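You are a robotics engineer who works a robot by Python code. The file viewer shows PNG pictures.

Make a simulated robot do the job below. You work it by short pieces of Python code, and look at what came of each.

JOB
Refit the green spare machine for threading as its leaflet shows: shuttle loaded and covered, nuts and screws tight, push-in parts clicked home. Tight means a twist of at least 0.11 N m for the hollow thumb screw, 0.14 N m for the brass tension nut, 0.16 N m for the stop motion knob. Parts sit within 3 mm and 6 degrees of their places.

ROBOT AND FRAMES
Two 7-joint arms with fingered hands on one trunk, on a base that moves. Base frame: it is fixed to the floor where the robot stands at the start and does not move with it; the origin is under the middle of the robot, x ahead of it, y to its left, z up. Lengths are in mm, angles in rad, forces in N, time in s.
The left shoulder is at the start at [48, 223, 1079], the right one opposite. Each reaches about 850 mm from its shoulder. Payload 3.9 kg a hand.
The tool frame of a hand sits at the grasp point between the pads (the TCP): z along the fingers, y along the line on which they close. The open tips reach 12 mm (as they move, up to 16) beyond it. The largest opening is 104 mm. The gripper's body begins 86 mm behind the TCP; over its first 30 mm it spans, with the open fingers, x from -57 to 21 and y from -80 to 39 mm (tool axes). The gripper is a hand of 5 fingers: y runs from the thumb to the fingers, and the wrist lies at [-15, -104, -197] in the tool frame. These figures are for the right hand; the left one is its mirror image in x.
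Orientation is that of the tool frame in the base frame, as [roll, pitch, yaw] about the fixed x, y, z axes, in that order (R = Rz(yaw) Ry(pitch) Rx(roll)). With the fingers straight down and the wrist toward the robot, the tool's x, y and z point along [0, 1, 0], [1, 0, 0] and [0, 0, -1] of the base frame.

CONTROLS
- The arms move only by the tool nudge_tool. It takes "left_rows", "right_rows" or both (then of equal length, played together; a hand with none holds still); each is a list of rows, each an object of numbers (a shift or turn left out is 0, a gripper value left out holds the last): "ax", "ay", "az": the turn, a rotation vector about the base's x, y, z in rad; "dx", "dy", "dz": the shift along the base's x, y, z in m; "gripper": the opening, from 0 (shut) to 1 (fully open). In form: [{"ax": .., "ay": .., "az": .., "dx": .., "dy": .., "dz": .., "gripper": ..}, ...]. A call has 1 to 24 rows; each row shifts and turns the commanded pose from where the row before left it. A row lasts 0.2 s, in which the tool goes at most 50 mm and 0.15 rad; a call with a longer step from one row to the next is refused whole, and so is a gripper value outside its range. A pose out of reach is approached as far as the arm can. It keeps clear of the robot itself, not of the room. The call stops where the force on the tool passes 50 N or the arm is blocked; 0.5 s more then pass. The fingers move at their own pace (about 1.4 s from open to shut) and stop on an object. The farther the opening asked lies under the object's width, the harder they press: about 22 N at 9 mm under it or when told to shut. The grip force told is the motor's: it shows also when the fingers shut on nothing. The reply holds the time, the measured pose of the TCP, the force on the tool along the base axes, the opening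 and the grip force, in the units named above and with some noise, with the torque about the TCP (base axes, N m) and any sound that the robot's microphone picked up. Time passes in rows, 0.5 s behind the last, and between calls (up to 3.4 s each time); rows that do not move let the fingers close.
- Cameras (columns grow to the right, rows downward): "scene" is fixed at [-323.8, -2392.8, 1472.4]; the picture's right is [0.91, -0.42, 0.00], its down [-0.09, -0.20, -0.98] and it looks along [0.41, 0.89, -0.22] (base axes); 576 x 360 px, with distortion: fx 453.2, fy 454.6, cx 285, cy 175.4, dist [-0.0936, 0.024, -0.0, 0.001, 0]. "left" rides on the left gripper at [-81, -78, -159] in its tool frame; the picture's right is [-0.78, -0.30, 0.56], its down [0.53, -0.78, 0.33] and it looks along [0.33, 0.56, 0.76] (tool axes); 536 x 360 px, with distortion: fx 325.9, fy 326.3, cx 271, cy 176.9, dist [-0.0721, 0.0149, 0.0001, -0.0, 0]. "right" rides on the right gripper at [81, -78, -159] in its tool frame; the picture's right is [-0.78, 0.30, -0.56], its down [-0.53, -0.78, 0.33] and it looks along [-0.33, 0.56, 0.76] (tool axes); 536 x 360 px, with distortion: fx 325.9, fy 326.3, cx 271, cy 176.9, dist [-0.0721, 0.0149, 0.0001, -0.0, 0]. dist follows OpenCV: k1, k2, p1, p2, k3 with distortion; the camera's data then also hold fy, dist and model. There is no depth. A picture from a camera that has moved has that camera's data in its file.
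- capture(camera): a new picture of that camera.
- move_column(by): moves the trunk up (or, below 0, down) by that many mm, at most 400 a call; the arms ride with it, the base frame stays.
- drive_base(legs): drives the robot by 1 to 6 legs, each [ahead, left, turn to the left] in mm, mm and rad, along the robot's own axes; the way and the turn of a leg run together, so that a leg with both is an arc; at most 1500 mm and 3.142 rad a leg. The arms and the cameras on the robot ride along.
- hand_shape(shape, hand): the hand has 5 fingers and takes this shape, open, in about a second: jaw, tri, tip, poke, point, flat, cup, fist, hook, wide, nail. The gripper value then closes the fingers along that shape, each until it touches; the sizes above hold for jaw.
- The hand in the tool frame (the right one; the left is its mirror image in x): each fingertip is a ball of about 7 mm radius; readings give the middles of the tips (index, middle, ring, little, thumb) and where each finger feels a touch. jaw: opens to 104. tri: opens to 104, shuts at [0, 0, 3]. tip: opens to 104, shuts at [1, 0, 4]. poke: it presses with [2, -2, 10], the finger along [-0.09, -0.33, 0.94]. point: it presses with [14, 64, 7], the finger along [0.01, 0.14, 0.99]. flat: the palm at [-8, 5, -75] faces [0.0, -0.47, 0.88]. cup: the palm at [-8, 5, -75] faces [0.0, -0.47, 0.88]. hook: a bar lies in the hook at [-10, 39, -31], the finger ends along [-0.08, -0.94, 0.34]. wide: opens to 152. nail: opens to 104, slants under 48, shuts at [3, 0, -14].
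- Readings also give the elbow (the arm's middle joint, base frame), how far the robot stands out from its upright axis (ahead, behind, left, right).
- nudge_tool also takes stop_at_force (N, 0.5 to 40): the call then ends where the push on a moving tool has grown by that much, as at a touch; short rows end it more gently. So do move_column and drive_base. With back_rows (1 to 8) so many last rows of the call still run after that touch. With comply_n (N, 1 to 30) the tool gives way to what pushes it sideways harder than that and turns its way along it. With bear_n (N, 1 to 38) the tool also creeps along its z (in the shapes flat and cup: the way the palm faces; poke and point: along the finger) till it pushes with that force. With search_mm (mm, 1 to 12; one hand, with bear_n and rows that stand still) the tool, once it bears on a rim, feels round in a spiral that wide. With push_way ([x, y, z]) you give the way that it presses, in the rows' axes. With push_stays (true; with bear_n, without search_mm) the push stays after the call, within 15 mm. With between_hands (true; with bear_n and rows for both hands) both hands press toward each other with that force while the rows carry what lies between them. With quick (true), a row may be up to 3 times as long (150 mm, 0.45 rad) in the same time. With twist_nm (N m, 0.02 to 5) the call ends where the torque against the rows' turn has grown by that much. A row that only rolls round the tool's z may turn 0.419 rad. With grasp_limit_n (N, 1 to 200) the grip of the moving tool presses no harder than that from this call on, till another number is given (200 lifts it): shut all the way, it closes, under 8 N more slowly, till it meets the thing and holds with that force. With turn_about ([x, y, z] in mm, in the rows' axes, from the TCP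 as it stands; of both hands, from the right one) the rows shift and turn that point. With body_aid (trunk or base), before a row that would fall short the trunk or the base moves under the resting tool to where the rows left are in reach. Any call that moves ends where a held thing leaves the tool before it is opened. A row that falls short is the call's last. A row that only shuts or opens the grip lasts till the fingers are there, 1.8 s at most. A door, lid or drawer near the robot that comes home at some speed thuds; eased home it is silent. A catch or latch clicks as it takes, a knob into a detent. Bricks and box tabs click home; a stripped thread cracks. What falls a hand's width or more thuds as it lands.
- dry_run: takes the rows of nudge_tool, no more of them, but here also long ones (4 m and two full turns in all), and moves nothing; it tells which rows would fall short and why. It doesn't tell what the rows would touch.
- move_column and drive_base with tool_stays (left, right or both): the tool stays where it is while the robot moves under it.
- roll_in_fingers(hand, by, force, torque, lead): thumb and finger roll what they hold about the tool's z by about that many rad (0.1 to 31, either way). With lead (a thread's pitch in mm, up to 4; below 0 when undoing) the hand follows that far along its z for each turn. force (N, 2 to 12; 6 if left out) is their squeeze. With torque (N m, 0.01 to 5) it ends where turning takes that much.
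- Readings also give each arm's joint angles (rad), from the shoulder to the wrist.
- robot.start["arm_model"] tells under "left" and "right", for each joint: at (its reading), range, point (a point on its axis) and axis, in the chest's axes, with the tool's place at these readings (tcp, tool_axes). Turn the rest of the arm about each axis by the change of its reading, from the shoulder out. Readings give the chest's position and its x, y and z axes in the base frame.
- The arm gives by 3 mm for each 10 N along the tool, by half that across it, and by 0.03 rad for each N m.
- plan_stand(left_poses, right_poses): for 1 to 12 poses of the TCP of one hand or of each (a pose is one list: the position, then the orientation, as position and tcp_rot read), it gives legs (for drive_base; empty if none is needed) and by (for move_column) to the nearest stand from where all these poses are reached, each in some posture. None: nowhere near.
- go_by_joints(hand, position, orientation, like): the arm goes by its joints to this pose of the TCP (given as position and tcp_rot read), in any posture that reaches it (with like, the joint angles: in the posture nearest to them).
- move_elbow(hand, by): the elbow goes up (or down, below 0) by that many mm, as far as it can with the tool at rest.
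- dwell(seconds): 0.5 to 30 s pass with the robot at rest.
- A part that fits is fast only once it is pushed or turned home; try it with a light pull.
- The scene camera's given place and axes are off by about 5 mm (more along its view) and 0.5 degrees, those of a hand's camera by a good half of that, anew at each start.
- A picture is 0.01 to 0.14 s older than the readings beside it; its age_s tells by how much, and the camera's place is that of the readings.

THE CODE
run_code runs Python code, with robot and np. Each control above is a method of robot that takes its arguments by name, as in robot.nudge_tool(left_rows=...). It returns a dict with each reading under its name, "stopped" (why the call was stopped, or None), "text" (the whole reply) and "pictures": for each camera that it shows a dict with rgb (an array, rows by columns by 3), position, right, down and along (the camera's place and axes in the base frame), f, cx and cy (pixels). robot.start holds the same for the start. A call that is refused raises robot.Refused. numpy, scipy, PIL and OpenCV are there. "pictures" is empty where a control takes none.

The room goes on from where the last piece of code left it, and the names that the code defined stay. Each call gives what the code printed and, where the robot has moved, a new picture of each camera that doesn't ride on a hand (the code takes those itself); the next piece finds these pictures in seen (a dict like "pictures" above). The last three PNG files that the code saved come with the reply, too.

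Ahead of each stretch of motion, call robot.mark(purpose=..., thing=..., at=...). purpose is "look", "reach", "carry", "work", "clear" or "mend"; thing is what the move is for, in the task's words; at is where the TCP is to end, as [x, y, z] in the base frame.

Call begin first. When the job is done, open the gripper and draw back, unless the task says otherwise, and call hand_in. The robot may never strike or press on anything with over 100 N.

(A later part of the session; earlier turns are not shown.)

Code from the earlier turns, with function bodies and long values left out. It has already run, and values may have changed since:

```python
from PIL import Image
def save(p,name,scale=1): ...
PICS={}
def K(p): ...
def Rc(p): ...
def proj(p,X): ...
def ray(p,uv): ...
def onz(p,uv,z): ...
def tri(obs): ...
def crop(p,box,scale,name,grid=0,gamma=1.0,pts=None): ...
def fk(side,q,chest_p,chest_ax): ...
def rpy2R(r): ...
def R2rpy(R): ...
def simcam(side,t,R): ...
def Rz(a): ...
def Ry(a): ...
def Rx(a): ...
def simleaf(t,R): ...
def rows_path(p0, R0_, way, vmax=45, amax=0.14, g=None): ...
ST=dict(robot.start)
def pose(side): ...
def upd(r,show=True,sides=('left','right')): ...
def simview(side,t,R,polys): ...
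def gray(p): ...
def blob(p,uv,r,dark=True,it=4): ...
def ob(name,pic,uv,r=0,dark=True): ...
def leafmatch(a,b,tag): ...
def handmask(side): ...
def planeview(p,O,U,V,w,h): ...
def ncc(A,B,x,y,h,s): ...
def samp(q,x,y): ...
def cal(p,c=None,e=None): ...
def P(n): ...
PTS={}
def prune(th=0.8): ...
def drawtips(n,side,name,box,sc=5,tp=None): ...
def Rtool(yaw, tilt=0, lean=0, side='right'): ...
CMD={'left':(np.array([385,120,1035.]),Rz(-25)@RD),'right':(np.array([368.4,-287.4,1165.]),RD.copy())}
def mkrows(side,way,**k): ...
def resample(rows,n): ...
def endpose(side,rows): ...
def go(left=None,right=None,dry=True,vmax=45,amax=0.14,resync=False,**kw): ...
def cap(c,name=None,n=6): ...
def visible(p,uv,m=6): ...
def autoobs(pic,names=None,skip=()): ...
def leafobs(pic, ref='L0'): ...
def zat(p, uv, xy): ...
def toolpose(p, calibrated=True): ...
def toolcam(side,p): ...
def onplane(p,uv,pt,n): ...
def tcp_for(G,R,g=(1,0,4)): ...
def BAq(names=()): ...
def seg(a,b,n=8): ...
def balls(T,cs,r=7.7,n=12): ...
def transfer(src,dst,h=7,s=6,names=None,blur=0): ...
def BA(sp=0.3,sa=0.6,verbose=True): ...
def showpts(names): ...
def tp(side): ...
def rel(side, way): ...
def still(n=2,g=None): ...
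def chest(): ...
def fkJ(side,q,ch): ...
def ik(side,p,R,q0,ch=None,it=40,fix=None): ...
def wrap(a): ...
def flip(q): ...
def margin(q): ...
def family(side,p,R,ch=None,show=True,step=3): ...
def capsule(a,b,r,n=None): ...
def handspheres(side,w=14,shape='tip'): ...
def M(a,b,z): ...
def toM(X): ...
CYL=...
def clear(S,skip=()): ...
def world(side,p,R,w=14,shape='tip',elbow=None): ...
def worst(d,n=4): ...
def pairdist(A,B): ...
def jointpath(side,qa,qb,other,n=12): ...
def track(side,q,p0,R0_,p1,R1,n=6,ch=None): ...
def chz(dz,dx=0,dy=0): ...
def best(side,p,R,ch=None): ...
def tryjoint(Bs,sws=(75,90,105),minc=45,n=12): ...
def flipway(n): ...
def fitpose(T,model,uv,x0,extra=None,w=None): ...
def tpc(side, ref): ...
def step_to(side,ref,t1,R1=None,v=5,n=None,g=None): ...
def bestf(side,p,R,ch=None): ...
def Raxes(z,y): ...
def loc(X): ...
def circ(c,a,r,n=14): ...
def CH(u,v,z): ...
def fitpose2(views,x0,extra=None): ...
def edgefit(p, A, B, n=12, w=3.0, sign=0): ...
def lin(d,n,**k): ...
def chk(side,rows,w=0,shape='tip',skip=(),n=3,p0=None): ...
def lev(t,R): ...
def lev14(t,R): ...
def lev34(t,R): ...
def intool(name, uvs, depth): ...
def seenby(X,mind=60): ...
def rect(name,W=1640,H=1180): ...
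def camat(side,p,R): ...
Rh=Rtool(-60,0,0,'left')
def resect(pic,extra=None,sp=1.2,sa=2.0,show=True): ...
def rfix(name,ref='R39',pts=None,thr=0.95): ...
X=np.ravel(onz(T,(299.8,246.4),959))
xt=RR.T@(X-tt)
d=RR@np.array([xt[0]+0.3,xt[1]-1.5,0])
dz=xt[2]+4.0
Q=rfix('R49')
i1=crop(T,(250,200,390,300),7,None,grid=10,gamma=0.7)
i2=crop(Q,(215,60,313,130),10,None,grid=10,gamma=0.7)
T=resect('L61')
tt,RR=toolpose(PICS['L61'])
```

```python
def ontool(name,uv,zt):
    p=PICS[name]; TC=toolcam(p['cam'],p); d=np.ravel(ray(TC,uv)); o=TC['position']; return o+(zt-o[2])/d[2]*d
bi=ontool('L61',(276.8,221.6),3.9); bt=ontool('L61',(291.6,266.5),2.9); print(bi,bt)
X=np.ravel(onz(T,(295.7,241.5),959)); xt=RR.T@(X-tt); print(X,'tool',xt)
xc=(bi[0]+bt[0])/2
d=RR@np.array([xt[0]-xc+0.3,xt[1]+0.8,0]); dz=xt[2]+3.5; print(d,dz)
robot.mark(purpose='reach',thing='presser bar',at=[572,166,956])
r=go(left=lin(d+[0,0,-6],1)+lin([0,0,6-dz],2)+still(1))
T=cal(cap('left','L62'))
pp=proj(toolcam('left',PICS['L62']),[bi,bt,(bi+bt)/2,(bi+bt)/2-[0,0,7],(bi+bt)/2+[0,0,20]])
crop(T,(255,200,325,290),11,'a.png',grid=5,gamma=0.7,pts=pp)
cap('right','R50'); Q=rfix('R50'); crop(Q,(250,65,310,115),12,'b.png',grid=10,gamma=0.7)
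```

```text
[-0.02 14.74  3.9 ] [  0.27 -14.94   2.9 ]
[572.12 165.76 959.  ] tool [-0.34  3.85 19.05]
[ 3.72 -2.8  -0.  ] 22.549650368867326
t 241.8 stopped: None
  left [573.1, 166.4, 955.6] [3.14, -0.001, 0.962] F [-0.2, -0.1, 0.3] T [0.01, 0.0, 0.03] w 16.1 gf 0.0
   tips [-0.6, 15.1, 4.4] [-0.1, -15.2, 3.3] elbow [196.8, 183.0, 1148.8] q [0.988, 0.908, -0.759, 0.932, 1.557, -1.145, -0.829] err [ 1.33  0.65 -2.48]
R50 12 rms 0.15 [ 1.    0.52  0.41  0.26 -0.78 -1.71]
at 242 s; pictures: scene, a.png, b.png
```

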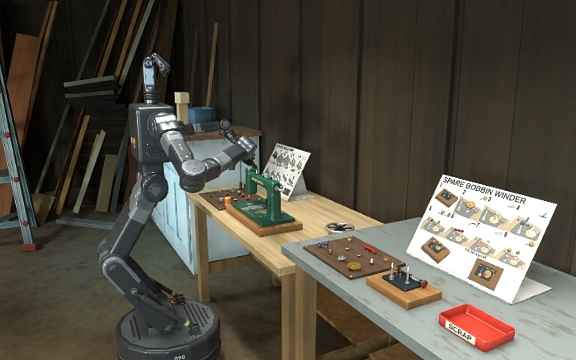

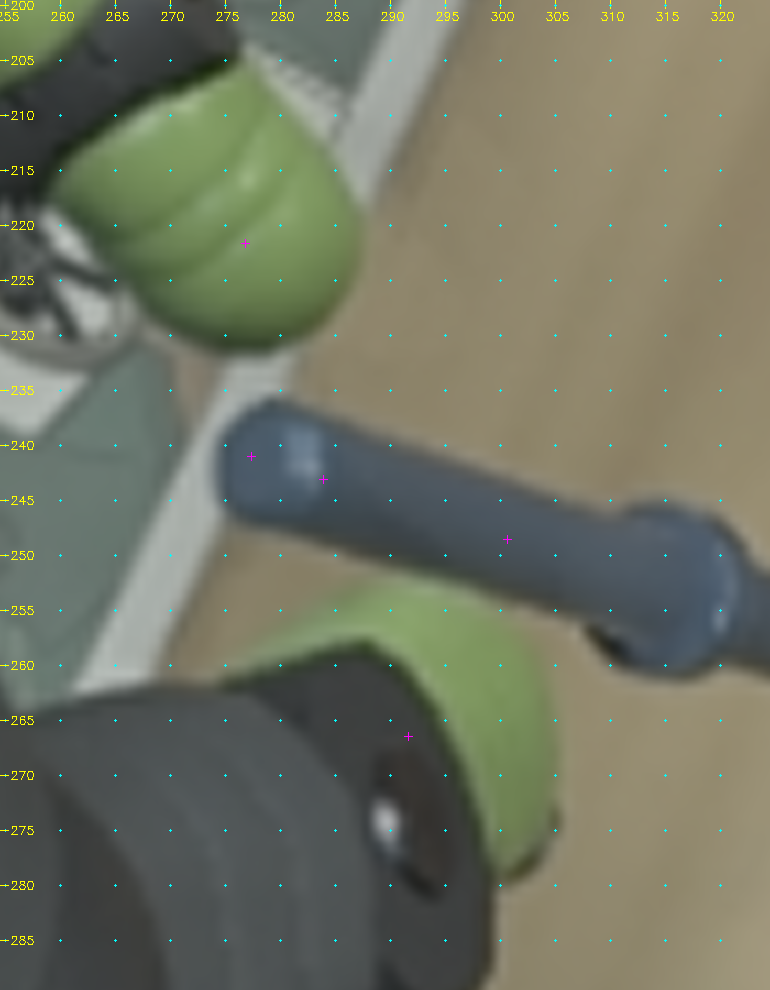

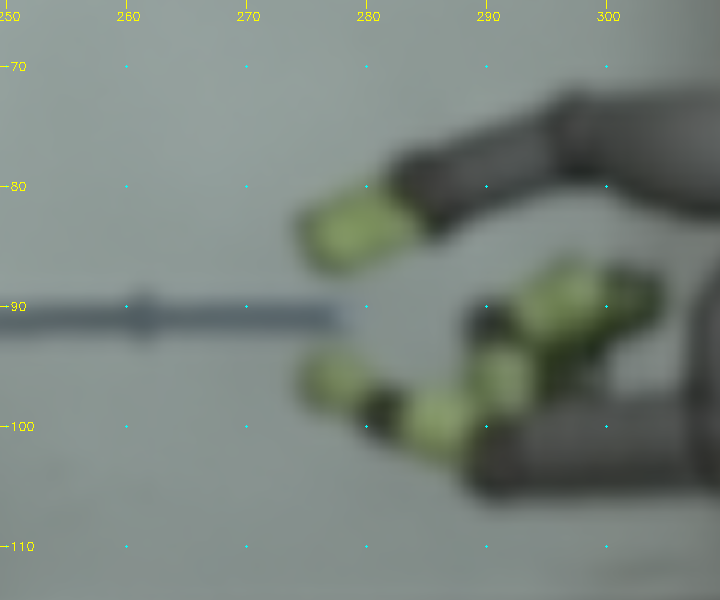

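```python
T=P('L62'); tt,RR=toolpose(PICS['L62'])
tipsW=np.array([bi,bt])@RR.T+tt; print('tips in right view',proj(Q,tipsW))
g=gray(PICS['R50'])
np.set_printoptions(linewidth=200)
print('cols 270..284'); print(np.round(g[80:100,270:285]).astype(int))
rgb=PICS['R50']['rgb']; gr=rgb[...,1]-rgb[...,2]; print(np.round(gr[80:100,270:285]).astype(int))
```

```text
tips in right view [[276.55  96.07]
 [277.05  84.6 ]]
cols 270..284
[[123 122 122 121 122 121 120 116 110 104  95  78  52  34  32]
 [122 121 121 121 118 114 108 103  95  94  91  81  61  41  33]
 [121 121 120 117 106  93  90  92  93  95  96  92  80  63  45]
 [120 119 118 112  92  76  82  95 101 101 100  97  95  86  66]
 [119 118 117 111  92  75  83  98 106 105 100  96  95  90  78]
 [118 118 117 113  98  79  78  91 101 100  94  89  89  91  90]
 [117 116 116 114 104  84  72  77  86  89  89  91  96 103 106]
 [117 116 116 115 111  97  81  76  80  89  96 102 106 110 112]
 [117 117 116 116 115 109 102  97  96 101 105 108 110 111 111]
 [108 108 107 107 107 105 103 101 102 105 107 109 109 110 111]
 [ 81  80  80  80  81  80  80  84  95 102 106 108 109 110 110]
 [ 67  66  66  66  66  65  65  73  91 102 107 109 109 109 110]
 [ 80  79  78  78  77  75  74  77  87  99 107 109 109 109 110]
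 [101 101 101 100  98  93  89  90  94 101 106 109 109 109 109]
 [110 110 110 108 103  93  88  91  96 100 105 108 110 109 108]
 [110 110 110 107  97  83  81  90  96  97 100 104 107 108 107]
 [110 110 110 106  92  76  77  87  94  95  91  89  92  99 103]
 [110 111 110 106  90  73  70  79  87  84  70  58  59  72  91]
 [111 111 111 108  97  79  71  75  76  67  48  33  34  55  86]
 [112 112 111 111 107  96  87  85  79  61  39  28  34  58  89]]
[[ 4  4  4  4  5  6  8 12 17 21 24 22 18 10  6]
 [ 4  4  4  5  6 10 15 22 28 34 36 34 27 18 11]
 [ 4  4  4  5  8 15 24 34 40 45 46 44 38 28 19]
 [ 4  3  4  6 11 21 33 44 49 52 52 49 44 36 25]
 [ 4  4  4  6 12 23 36 47 52 53 51 47 42 35 25]
 [ 4  4  4  6 11 21 33 43 48 47 44 39 33 26 18]
 [ 4  3  3  5  8 16 25 33 37 36 32 26 20 15 10]
 [ 4  3  3  4  6 10 15 20 23 23 19 15 11  8  6]
 [ 2  2  2  2  3  4  7  9 11 10  9  7  6  5  4]
 [ 0  0  0  0  0  0  0  1  2  2  4  4  4  4  4]
 [-3 -3 -3 -3 -4 -4 -4 -4 -4 -2  1  3  4  4  4]
 [-4 -4 -5 -5 -5 -5 -5 -5 -4 -2  1  3  4  4  4]
 [-2 -2 -3 -2 -2 -2  0  0  1  2  3  4  4  4  4]
 [ 1  1  1  2  3  5  9 10 10  9  7  6  6  4  4]
 [ 2  3  3  5  8 13 19 22 23 19 14 10  6  5  5]
 [ 3  4  4  7 11 19 28 33 34 30 23 15 10  7  7]
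 [ 4  4  4  6 12 22 31 38 40 36 29 20 12 10 11]
 [ 4  4  4  6 11 19 28 35 38 35 27 19 14 15 20]
 [ 4  4  4  5  8 14 21 27 29 27 20 14 14 20 30]
 [ 4  4  3  4  5  8 13 17 19 17 13 10 14 24 37]]
at 242 s; pictures: none, as the robot has not moved
```

```python
d=RR@np.array([2.2,1.8,5.0])
r=go(left=lin(d,1)+still(1))
T=cal(cap('left','L63'))
pp=proj(toolcam('left',PICS['L63']),[bi,bt,(bi+bt)/2,(bi+bt)/2-[0,0,7.5],(bi+bt)/2+[0,0,20]])
i1=crop(T,(255,200,325,290),8,None,grid=5,gamma=0.7,pts=pp)
cap('right','R51'); Q=rfix('R51'); i2=crop(Q,(250,65,310,125),12,None,grid=10,gamma=0.7)
Image.fromarray(np.hstack([i1,i2])).save('a.png')
```

```text
t 242.4 stopped: None
  left [576.4, 167.5, 951.6] [3.14, -0.001, 0.962] F [0.2, -0.3, 0.3] T [0.04, 0.0, -0.01] w 16.1 gf 0.1
   tips [-0.6, 15.1, 4.4] [-0.1, -15.2, 3.3] elbow [200.5, 180.3, 1149.3] q [0.995, 0.89, -0.761, 0.897, 1.553, -1.143, -0.848] err [ 1.89  0.97 -1.49]
R51 12 rms 0.18 [ 1.11  0.23  0.4  -0.06 -0.95 -2.12]
at 242 s; pictures: scene, a.png
```

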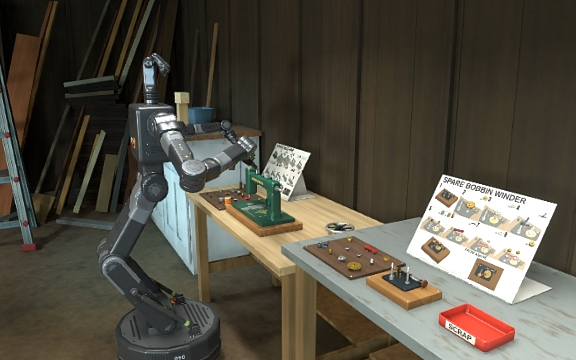

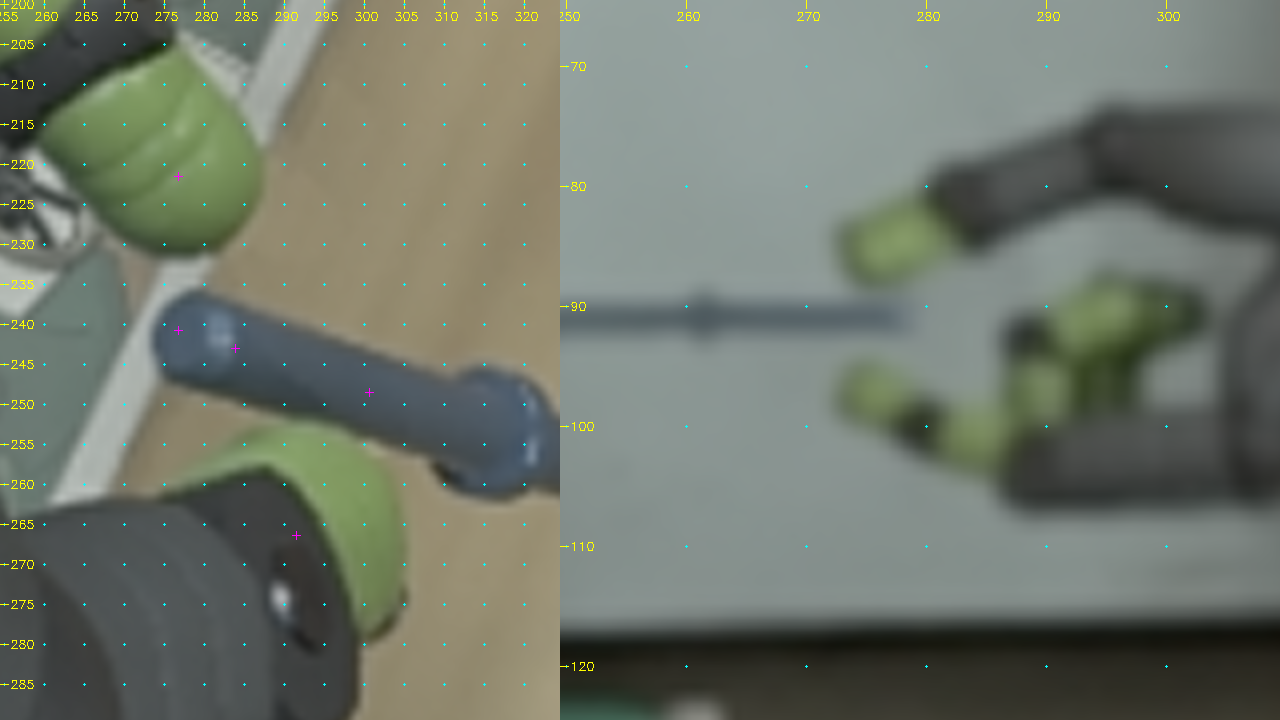

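```python
r=go(left=still(3,0.018),grasp_limit_n=6)
T=cal(cap('left','L64')); i1=crop(T,(250,200,390,300),6,None,grid=10,gamma=0.7)
if 'left_touch' in r['text']:
    robot.mark(purpose='carry',thing='presser bar',at=[476,-294,1022])
    r=go(left=lin([-2,-0.5,10],2)+still(2))
T=cal(cap('left','L65')); i2=crop(T,(250,200,390,300),6,None,grid=10,gamma=0.7)
Image.fromarray(np.hstack([i1,i2])).save('a.png')
cap('right','R52'); Q=rfix('R52'); crop(Q,(215,60,313,130),10,'b.png',grid=10,gamma=0.7)
```

```text
t 244.1 stopped: None
  left [576.2, 167.3, 950.5] [3.14, -0.001, 0.962] F [0.6, 1.6, -0.3] T [0.02, 0.03, -0.01] w 3.4 gf 2.7
   tips [-2.1, 5.8, 2.8] [0.6, -6.8, 1.8] elbow [200.5, 180.3, 1149.3] q [0.995, 0.89, -0.759, 0.897, 1.553, -1.141, -0.85] err [ 1.69  0.77 -2.59]
   > left_mean force: [-0.05, 0.53, 0.09]
   > left_touch: [[-4.1, -0.1, 2.5], -, -, -, [-4.3, -3.4, 2.9]]
   > right_mean force: [-0.06, -0.1, 0.02]
t 245.4 stopped: stopped in row 4 (left hand): the held thing left the tool; the commanded pose is now the measured one
  left [574.4, 167.0, 961.7] [3.14, -0.001, 0.962] F [1.2, 0.5, 1.4] T [0.0, -0.03, 0.03] w 0.3 gf 4.1
   tips [-2.5, 4.6, 4.3] [1.4, -5.6, 2.2] elbow [198.8, 182.9, 1151.9] q [1.002, 0.906, -0.757, 0.929, 1.55, -1.157, -0.824] err [0. 0. 0.]
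   > left_mean force: [0.14, 0.44, 0.11]
   > left_touch: [-, -, -, -, [-4.2, -2.7, 5.4]]
   > right_mean force: [-0.3, -0.02, 0.32]
   > stopped in row 4 (left hand): the held thing left the tool; the commanded pose is now the measured one
R52 12 rms 0.19 [ 1.02  0.54  0.5   0.08 -0.89 -1.86]
at 245 s; pictures: scene, a.png, b.png
```

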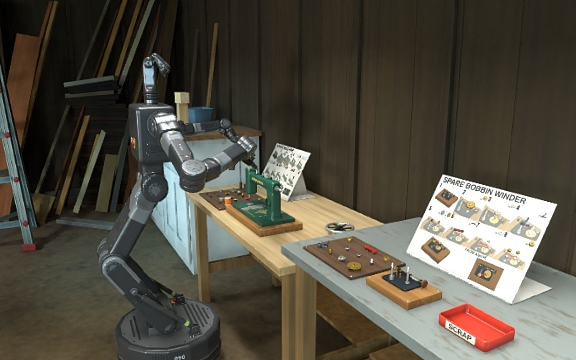

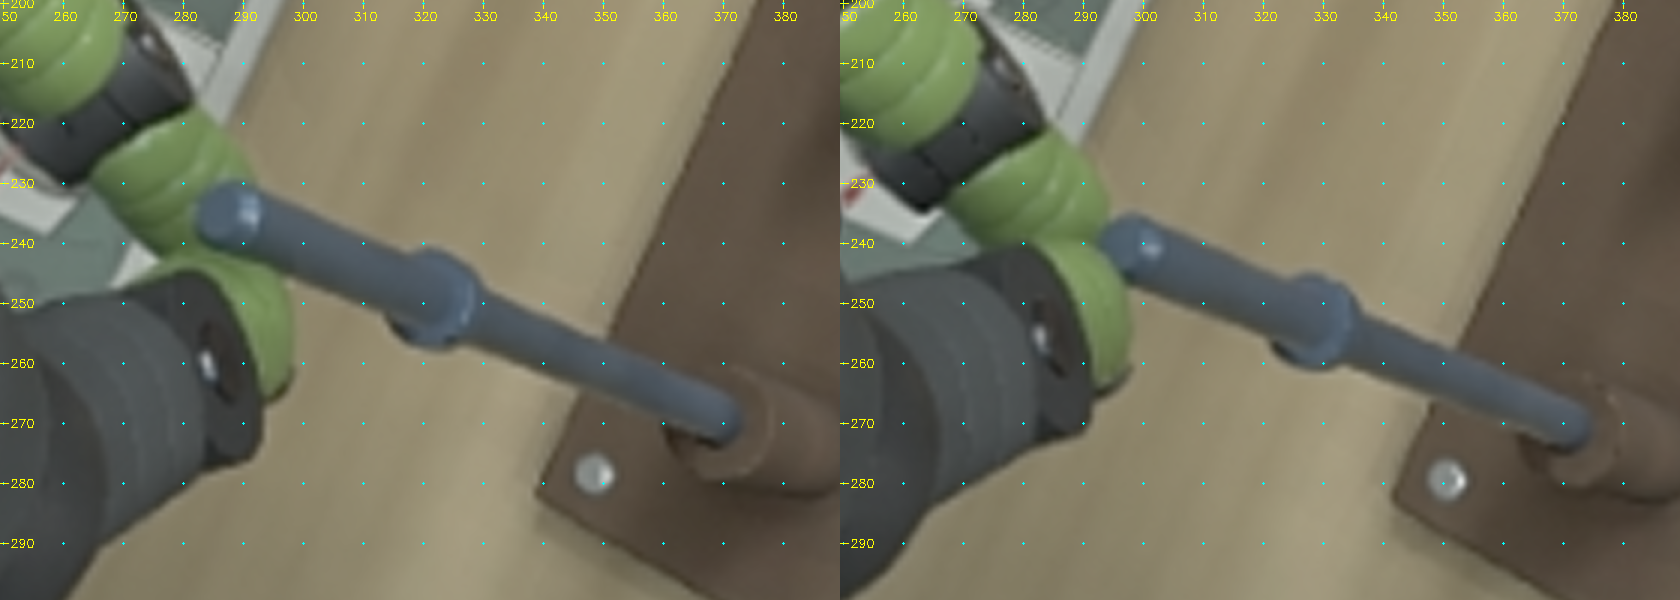

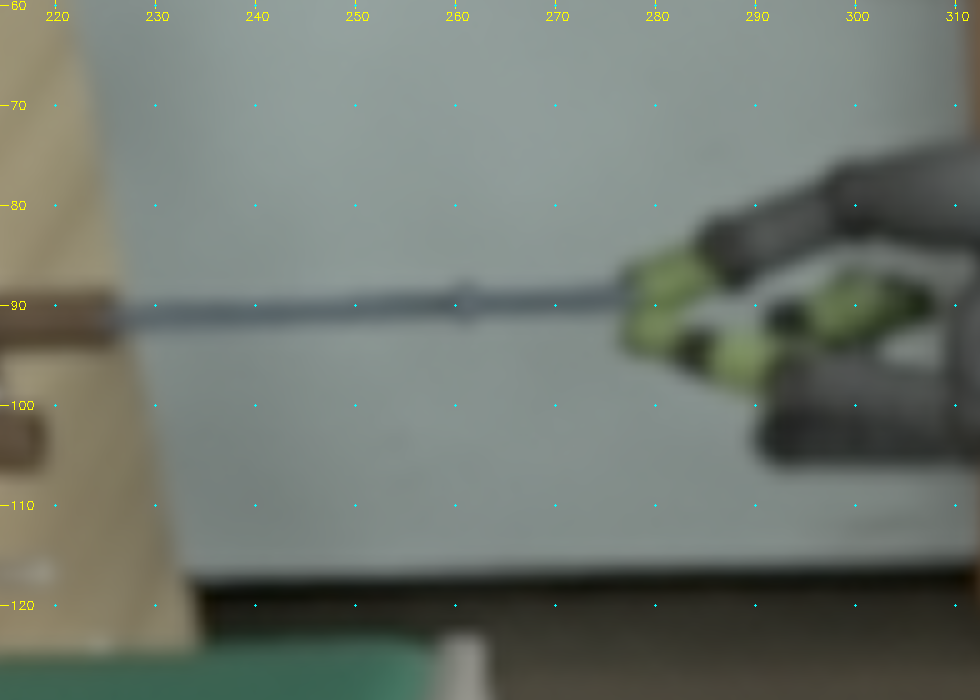

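```python
robot.mark(purpose='mend',thing='presser bar',at=[571,162,951])
for k,uv,zt in(('L63',(277.5,241.5),-4.1),('L64',(286,235.3),-4.1),('L65',(297,240.5),5.9)):
    ob('rivFL',k,proj(P(k),PTS['rivFL'])[0],4,False); resect(k,show=False); t_,R_=toolpose(PICS[k]); x=ontool(k,uv,zt); print(k,x,t_,t_+R_@x)
for k,uv in(('L55',(277.3,243.3)),('L58',(299.8,246.4)),('L61',(295.7,241.5))):
    print(k,onz(P(k),uv,954.3))
crop(P('L65'),(350,250,400,300),14,'a.png',grid=5,gamma=0.6)
```

```text
L63 [-0.11 -0.66 -4.1 ] [575.25 165.54 950.93] [574.65 165.82 955.03]
L64 [-6.45 -0.09 -4.1 ] [575.79 166.6  950.61] [572.03 161.35 954.7 ]
L65 [-7.2  -1.76  5.9 ] [574.34 165.87 962.11] [568.78 161.   956.18]
L55 [[570.71 165.61 954.3 ]]
L58 [[573.06 169.23 954.3 ]]
L61 [[575.01 166.31 954.3 ]]
at 245 s; pictures: a.png
```

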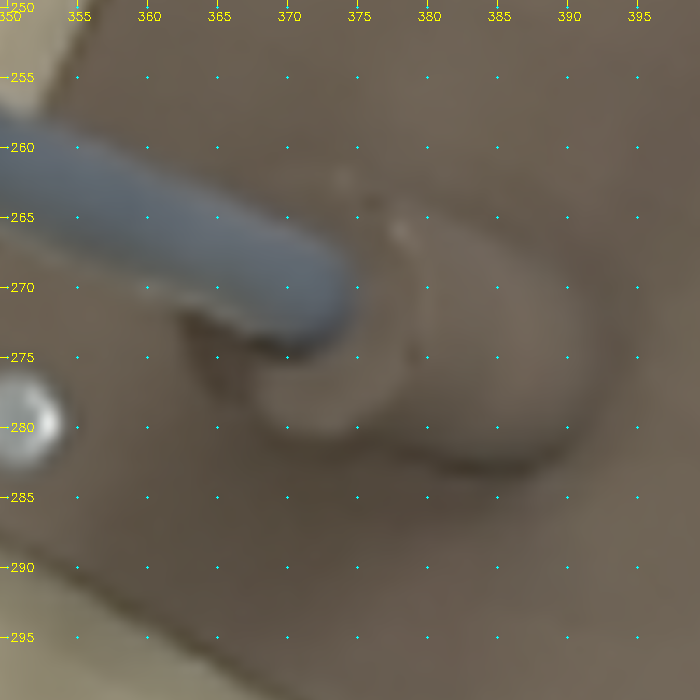

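```python
RR=CMD['left'][1]
d=RR@np.array([-7.2+0.9,-1.76+0.5,0])
r=go(left=still(1,0.15)+lin(d+[0,0,-4],1)+lin([0,0,-7.5],1)+still(1),grasp_limit_n=200)
T=cal(cap('left','L66'))
pp=proj(toolcam('left',PICS['L66']),[bi,bt,(bi+bt)/2,(bi+bt)/2-[0,0,7.5],(bi+bt)/2+[0,0,20]])
i1=crop(T,(255,200,325,290),8,None,grid=5,gamma=0.7,pts=pp)
cap('right','R53'); Q=rfix('R53'); i2=crop(Q,(250,65,310,125),12,None,grid=10,gamma=0.7)
Image.fromarray(np.hstack([i1,i2])).save('a.png')
```

```text
t 247.1 stopped: None
  left [570.7, 162.6, 950.1] [3.14, -0.001, 0.962] F [-0.6, -0.1, -1.1] T [-0.06, -0.03, 0.0] w 14.1 gf 0.1
   tips [-0.4, 14.5, 4.7] [-0.2, -16.7, 3.3] elbow [192.6, 181.8, 1147.0] q [0.965, 0.911, -0.754, 0.955, 1.552, -1.131, -0.817] err [ 0.94  0.05 -0.09]
R53 11 rms 0.14 [ 1.01  0.45  0.41  0.36 -0.82 -1.71]
at 247 s; pictures: scene, a.png
```

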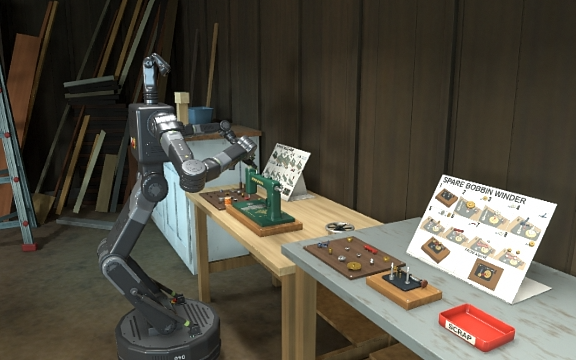

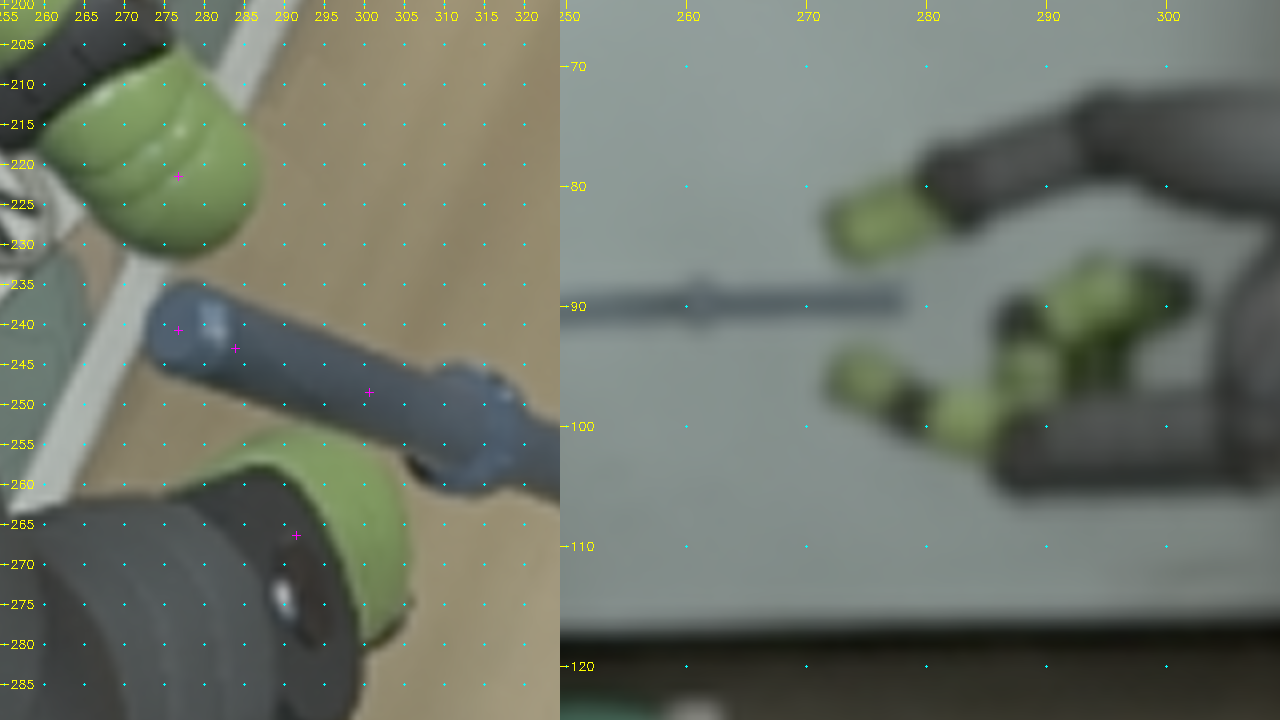

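```python
r=go(left=still(3,0.01),grasp_limit_n=8)
T=cal(cap('left','L67')); 
pp=proj(toolcam('left',PICS['L66']),[(bi+bt)/2,(bi+bt)/2-[0,0,7.5],(bi+bt)/2+[0,0,20]])
i1=crop(T,(255,200,325,290),8,None,grid=5,gamma=0.7,pts=pp)
cap('right','R54'); Q=rfix('R54'); i2=crop(Q,(250,65,310,125),12,None,grid=10,gamma=0.7)
Image.fromarray(np.hstack([i1,i2])).save('a.png')
```

```text
t 248.8 stopped: None
  left [570.7, 162.5, 950.4] [3.14, -0.001, 0.962] F [0.1, -0.4, 0.2] T [-0.03, 0.0, -0.02] w 1.5 gf 3.6
   tips [-1.5, 7.7, 4.3] [0.4, -8.8, 2.6] elbow [192.6, 181.8, 1147.0] q [0.965, 0.911, -0.754, 0.955, 1.552, -1.131, -0.817] err [ 0.94 -0.05  0.21]
   > left_mean force: [0.09, 0.09, 0.31]
   > left_touch: [[0.2, 4.2, 3.9], -, -, -, [-0.3, -2.9, 3.0]]
   > right_mean force: [-0.1, 0.09, 0.08]
R54 12 rms 0.21 [ 1.01  0.57  0.5   0.09 -0.84 -1.84]
at 249 s; pictures: scene, a.png
```

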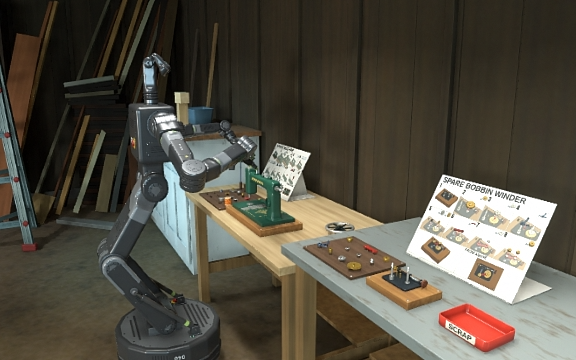

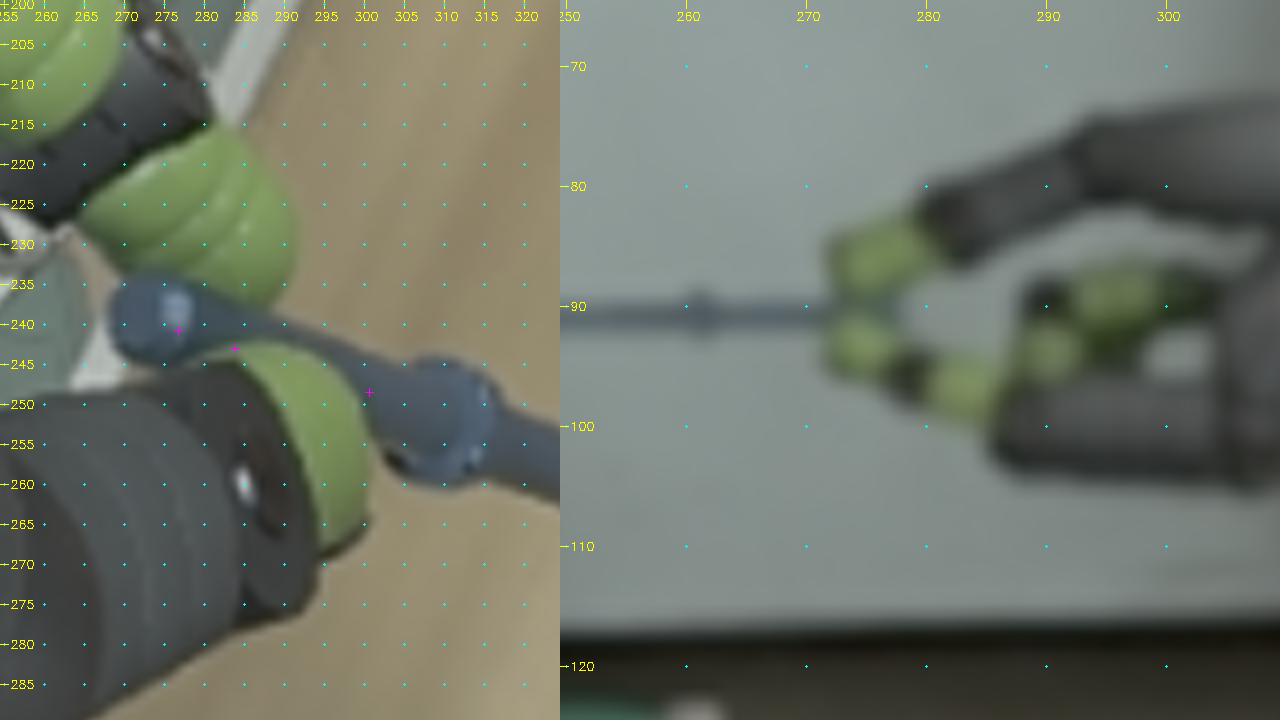

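```python
T=cal(cap('left','L68')); i0=crop(T,(255,200,325,290),6,None,grid=5,gamma=0.7,pts=pp)
robot.mark(purpose='carry',thing='presser bar',at=[476,-294,1022])
r=go(left=lin([0,1.5,15],3)+still(2))
T=cal(cap('left','L69')); i1=crop(T,(255,200,325,290),6,None,grid=5,gamma=0.7,pts=pp)
cap('right','R55'); Q=rfix('R55'); i2=crop(Q,(250,65,310,125),9,None,grid=10,gamma=0.7)
Image.fromarray(np.hstack([i0,i1,i2])).save('a.png')
```

```text
t 250.0 stopped: None
  left [570.7, 164.1, 965.3] [3.14, -0.001, 0.962] F [0.5, 0.2, -0.1] T [0.04, 0.03, -0.01] w 3.7 gf 3.1
   tips [-1.8, 8.1, 4.2] [0.4, -8.8, 2.6] elbow [193.8, 185.6, 1152.7] q [0.984, 0.923, -0.749, 0.972, 1.548, -1.157, -0.798] err [0.94 0.05 0.11]
   > left_mean force: [0.04, -0.02, -0.49]
   > left_touch: [[0.3, 4.2, 3.4], -, -, -, [0.4, -3.0, 3.3]]
   > right_mean force: [-0.37, -0.12, 0.36]
R55 12 rms 0.18 [ 1.02  0.51  0.48  0.09 -0.95 -1.74]
at 250 s; pictures: scene, a.png
```

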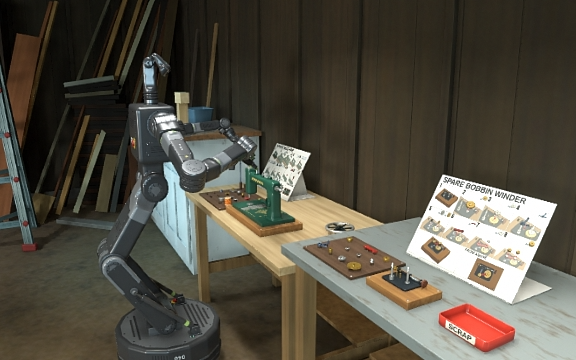

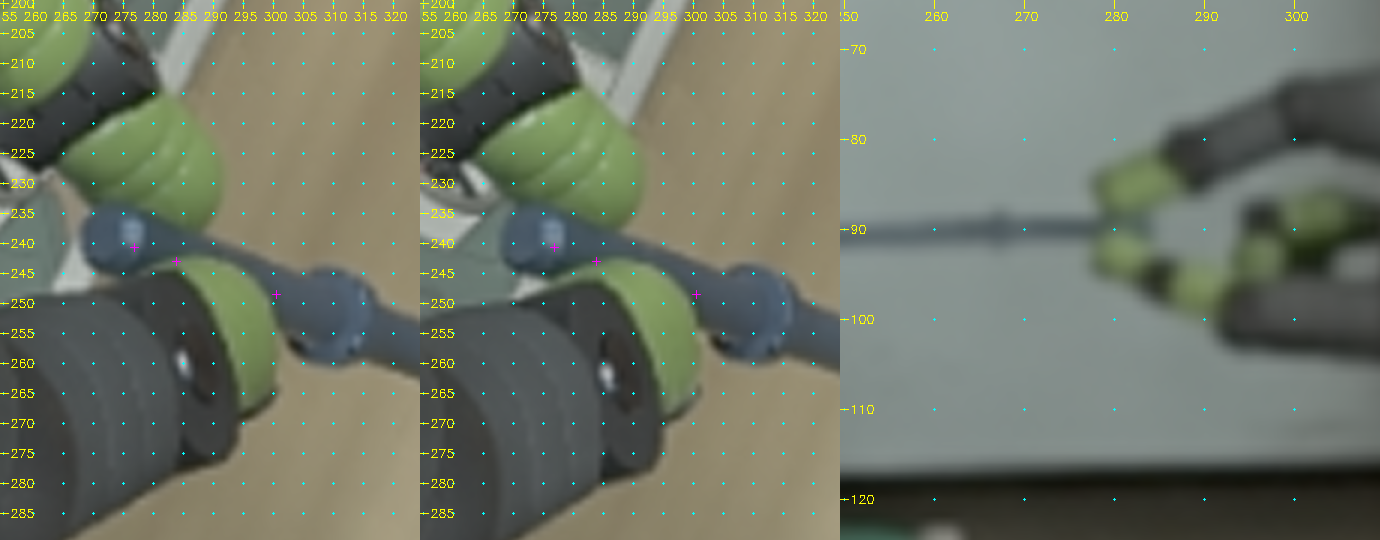

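```python
CYL.pop('bar2')
p,R=CMD['left']
way=[(p+[0,0,48],R,None,12),(p+[-5,-22,85],Rtool(-37,0,0,'left'),None,22),(np.array([520,-60,1150.]),Rtool(-49,0,0,'left'),None,34),(np.array([486,-225,1207.]),Rtool(-58,0,0,'left'),None,36),(np.array([478,-280,1207.]),Rh,None,28),(np.array([476,-295.5,1203.]),Rh,None,9)]
rows=mkrows('left',way)
if chk('left',rows,w=3):
    r=go(left=rows+still(min(2,24-len(rows))))
    T=cal(cap('left','L70')); tt,RR=toolpose(PICS['L70']); print(tt)
    crop(T,(260,200,420,330),7,'a.png',grid=10,gamma=0.7,pts=proj(T,[PTS['holeP']]))
    cap('right','R56'); Q=rfix('R56'); crop(Q,(240,110,330,190),9,'b.png',grid=10,gamma=0.7,pts=proj(Q,[PTS['holeP'],PTS['holeP']+[0,0,30]]))
```

```text
22 rows; least clearance [('nbar', (166, 22)), ('stud', (178, 22)), ('cover', (178, 1)), ('pin', (182, 1)), ('head', (183, 22))]
every row is in reach
t 255.5 stopped: None
  left [476.9, -297.5, 1203.8] [-3.141, 0.0, 0.522] F [1.1, 0.1, -0.2] T [0.02, -0.03, -0.02] w 3.0 gf 3.2
   tips [-2.7, 8.9, 4.0] [0.4, -8.8, 2.6] elbow [324.5, 27.2, 1231.3] q [1.464, 0.347, -0.937, 1.6, 1.382, -1.525, 0.119] err [ 0.9 -2.   0.8]
   > left_mean force: [-0.09, -0.08, -0.39]
   > left_touch: [[0.4, 3.7, 4.2], -, -, -, [-0.9, -3.0, 2.7]]
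   > right_mean force: [0.2, -0.02, 0.03]
[ 476.75 -298.22 1201.3 ]
R56 13 rms 0.18 [-0.24 -0.12  0.79 -1.16  0.93 -1.23]
at 256 s; pictures: scene, a.png, b.png
```

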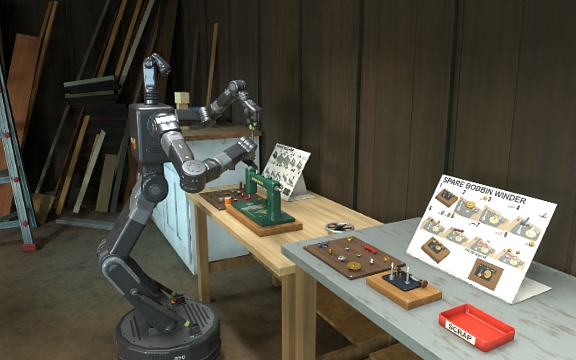

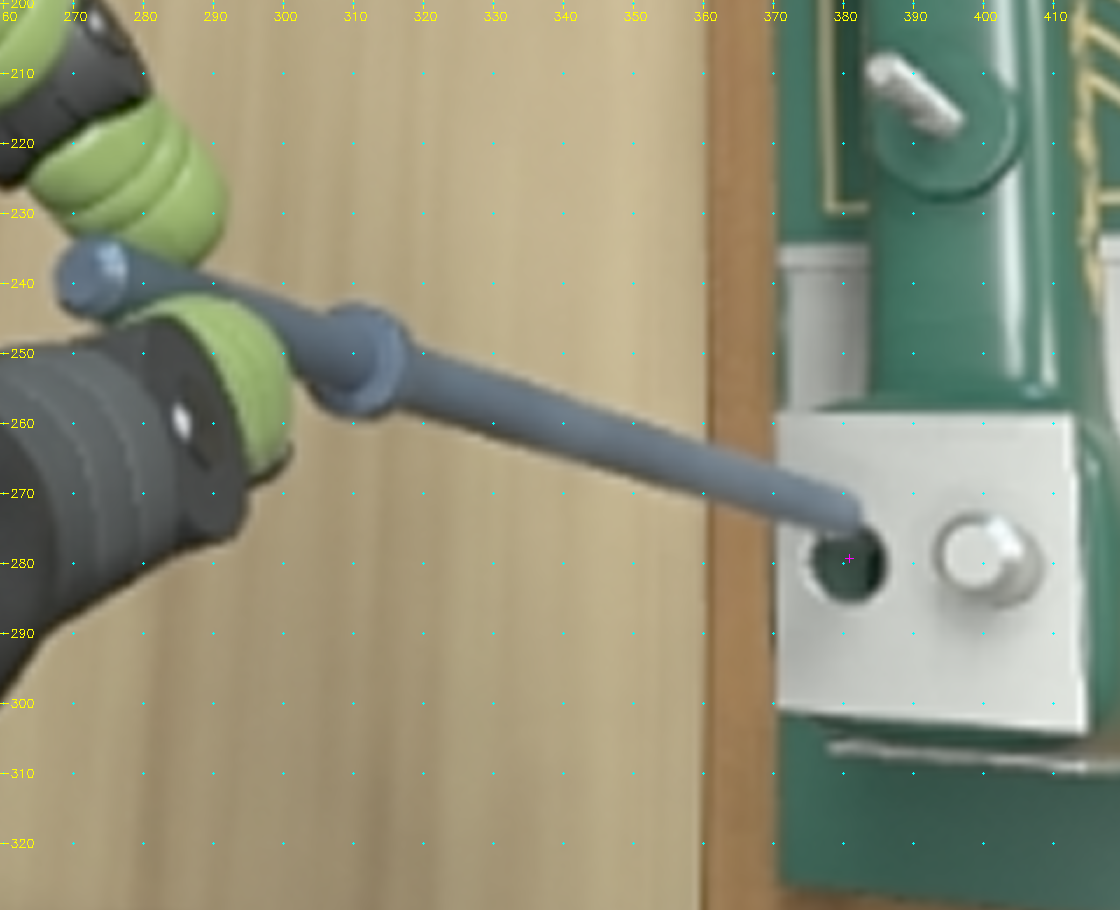

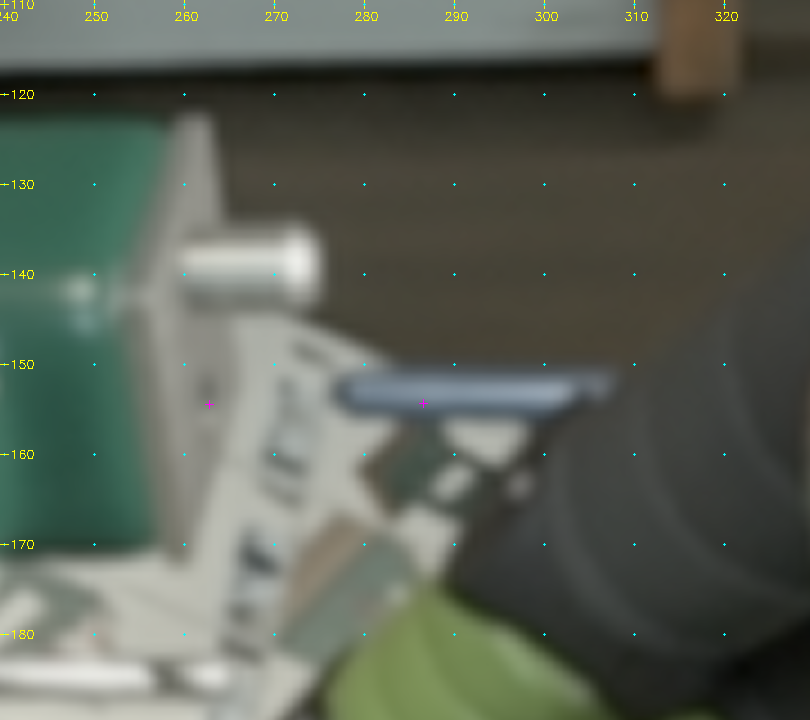

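```python
ob('holeP','L70',(380.3,279.8)); ob('studtop','L70',(385.3,209.3)); T=resect('L70')
tip,e=tri([(T,(379.7,272.7)),(Q,(276.8,153.1))])[:2]; tt,RR=toolpose(PICS['L70'])
print(tip,e,'to hole',PTS['holeP']-tip,'tip in tool',RR.T@(tip-tt),'rel',tip-tt)
top=tt+RR@ontool('L70',(271.7,238.7),-5.6); print('top',top,'top-tip',top-tip)
print(onz(T,(398,278.7),1025.5))
```

```text
L70 2 rms 0.22 [ 0.56 -0.53 -0.34  0.82  0.77  0.88]
[ 471.22 -299.17 1025.9 ] [0.17, 0.17] to hole [  5.27   5.69 -19.04] tip in tool [ -3.82  -2.26 175.5 ] rel [  -4.74   -0.32 -175.49]
top [ 478.73 -299.54 1206.99] top-tip [  7.51  -0.37 181.09]
[[ 453.64 -295.   1025.5 ]]
at 256 s; pictures: none, as the robot has not moved
```

```python
rows=lin([-2.0,5.7,-10],2,ay=float(np.radians(-2.3)/2))+still(2)
r=go(left=rows)
T=cal(cap('left','L71')); cap('right','R57'); Q=rfix('R57')
i1=crop(T,(350,245,400,295),14,None,grid=5,gamma=0.8)
i2=crop(Q,(255,130,305,180),14,None,grid=5,gamma=0.7,pts=proj(Q,[PTS['holeP'],PTS['holeP']+[0,0,20],PTS['holeP']+[0,0,40]]))
Image.fromarray(np.hstack([i1,i2])).save('a.png')
```

```text
t 256.5 stopped: None
  left [475.4, -291.9, 1193.5] [3.121, -0.036, 0.523] F [-0.7, -0.3, 0.0] T [-0.03, 0.01, 0.04] w 3.0 gf 3.9
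   tips [-2.7, 8.9, 4.0] [0.4, -8.8, 2.6] elbow [319.1, 39.8, 1226.5] q [1.436, 0.38, -0.941, 1.665, 1.347, -1.499, 0.122] err [ 1.4 -2.1  0.5]
   > left_mean force: [-0.12, 0.06, -0.97]
   > left_touch: [[-0.1, 3.6, 4.1], -, -, -, [0.0, -2.5, 2.8]]
   > right_mean force: [0.14, 0.05, 0.06]
R57 12 rms 0.15 [-0.09 -0.2   0.87 -0.69  0.94 -1.66]
at 257 s; pictures: scene, a.png
```

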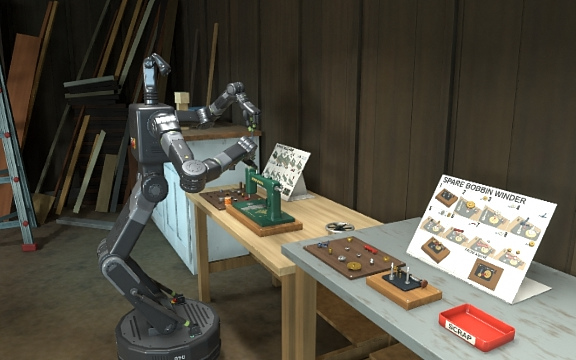

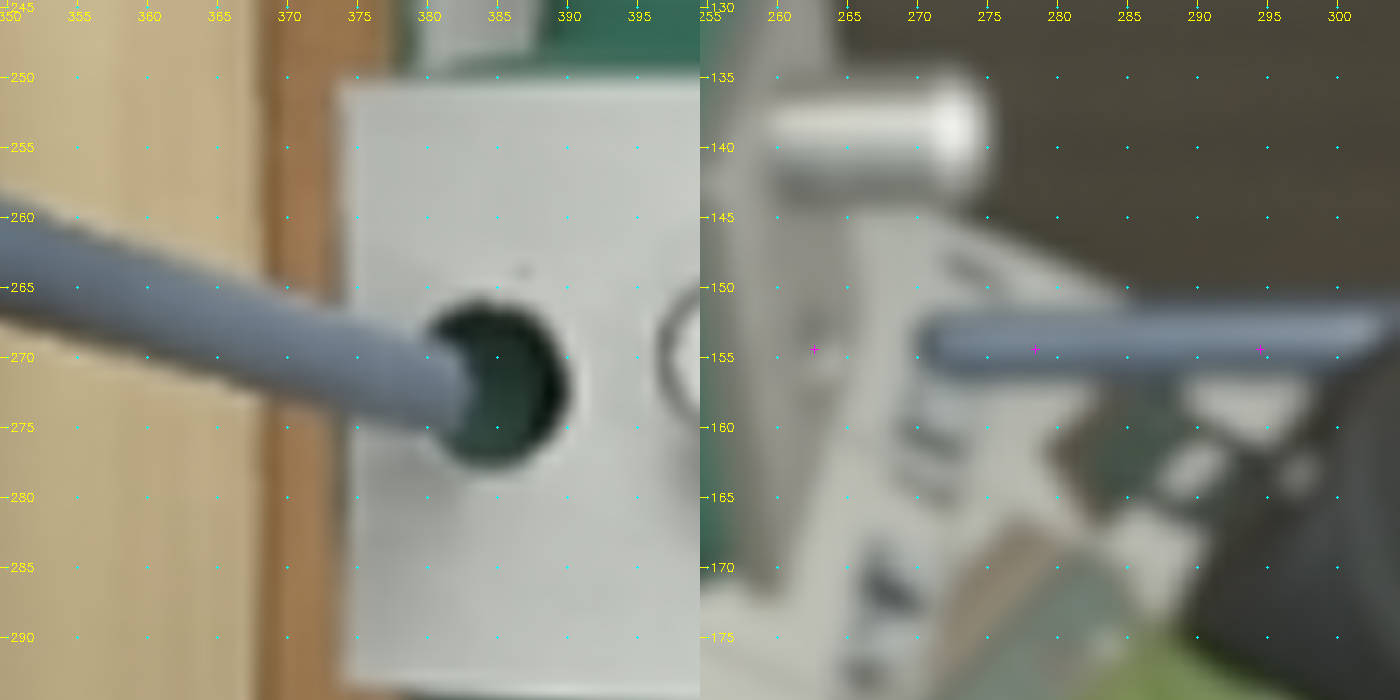

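```python
rows=lin([2.1,-1.2,-4],1,ay=float(np.radians(0.8)))+lin([0,0,-45],9)+lin([0,0,-90],6)
r=go(left=rows,stop_at_force=2.5)
T=cal(cap('left','L72')); cap('right','R58'); Q=rfix('R58')
i1=crop(T,(250,200,390,310),6,None,grid=10,gamma=0.8)
i2=crop(Q,(230,110,340,180),6,None,grid=10,gamma=0.7)
Image.fromarray(i1).save('a.png'); Image.fromarray(i2).save('b.png')
```

```text
t 259.1 stopped: stopped in row 10 (left hand): the force on the tool changed by as much as was asked; the commanded pose now lies on the row's line, as far along as the tool got
  left [475.8, -291.6, 1154.8] [3.129, -0.023, 0.522] F [-0.1, -0.3, -0.7] T [0.02, -0.01, 0.02] w 2.0 gf 4.8
   tips [-1.4, 6.1, 2.5] [-0.9, -5.8, 1.8] elbow [314.9, 46.5, 1203.4] q [1.374, 0.407, -0.983, 1.691, 1.319, -1.438, 0.115] err [0. 0. 0.]
   > stopped in row 10 (left hand): the force on the tool changed by as much as was asked; the commanded pose now lies on the row's line, as far along as the tool got
R58 11 rms 0.14 [-0.09 -0.18  0.86 -1.19  0.59 -1.07]
at 259 s; pictures: scene, a.png, b.png
```

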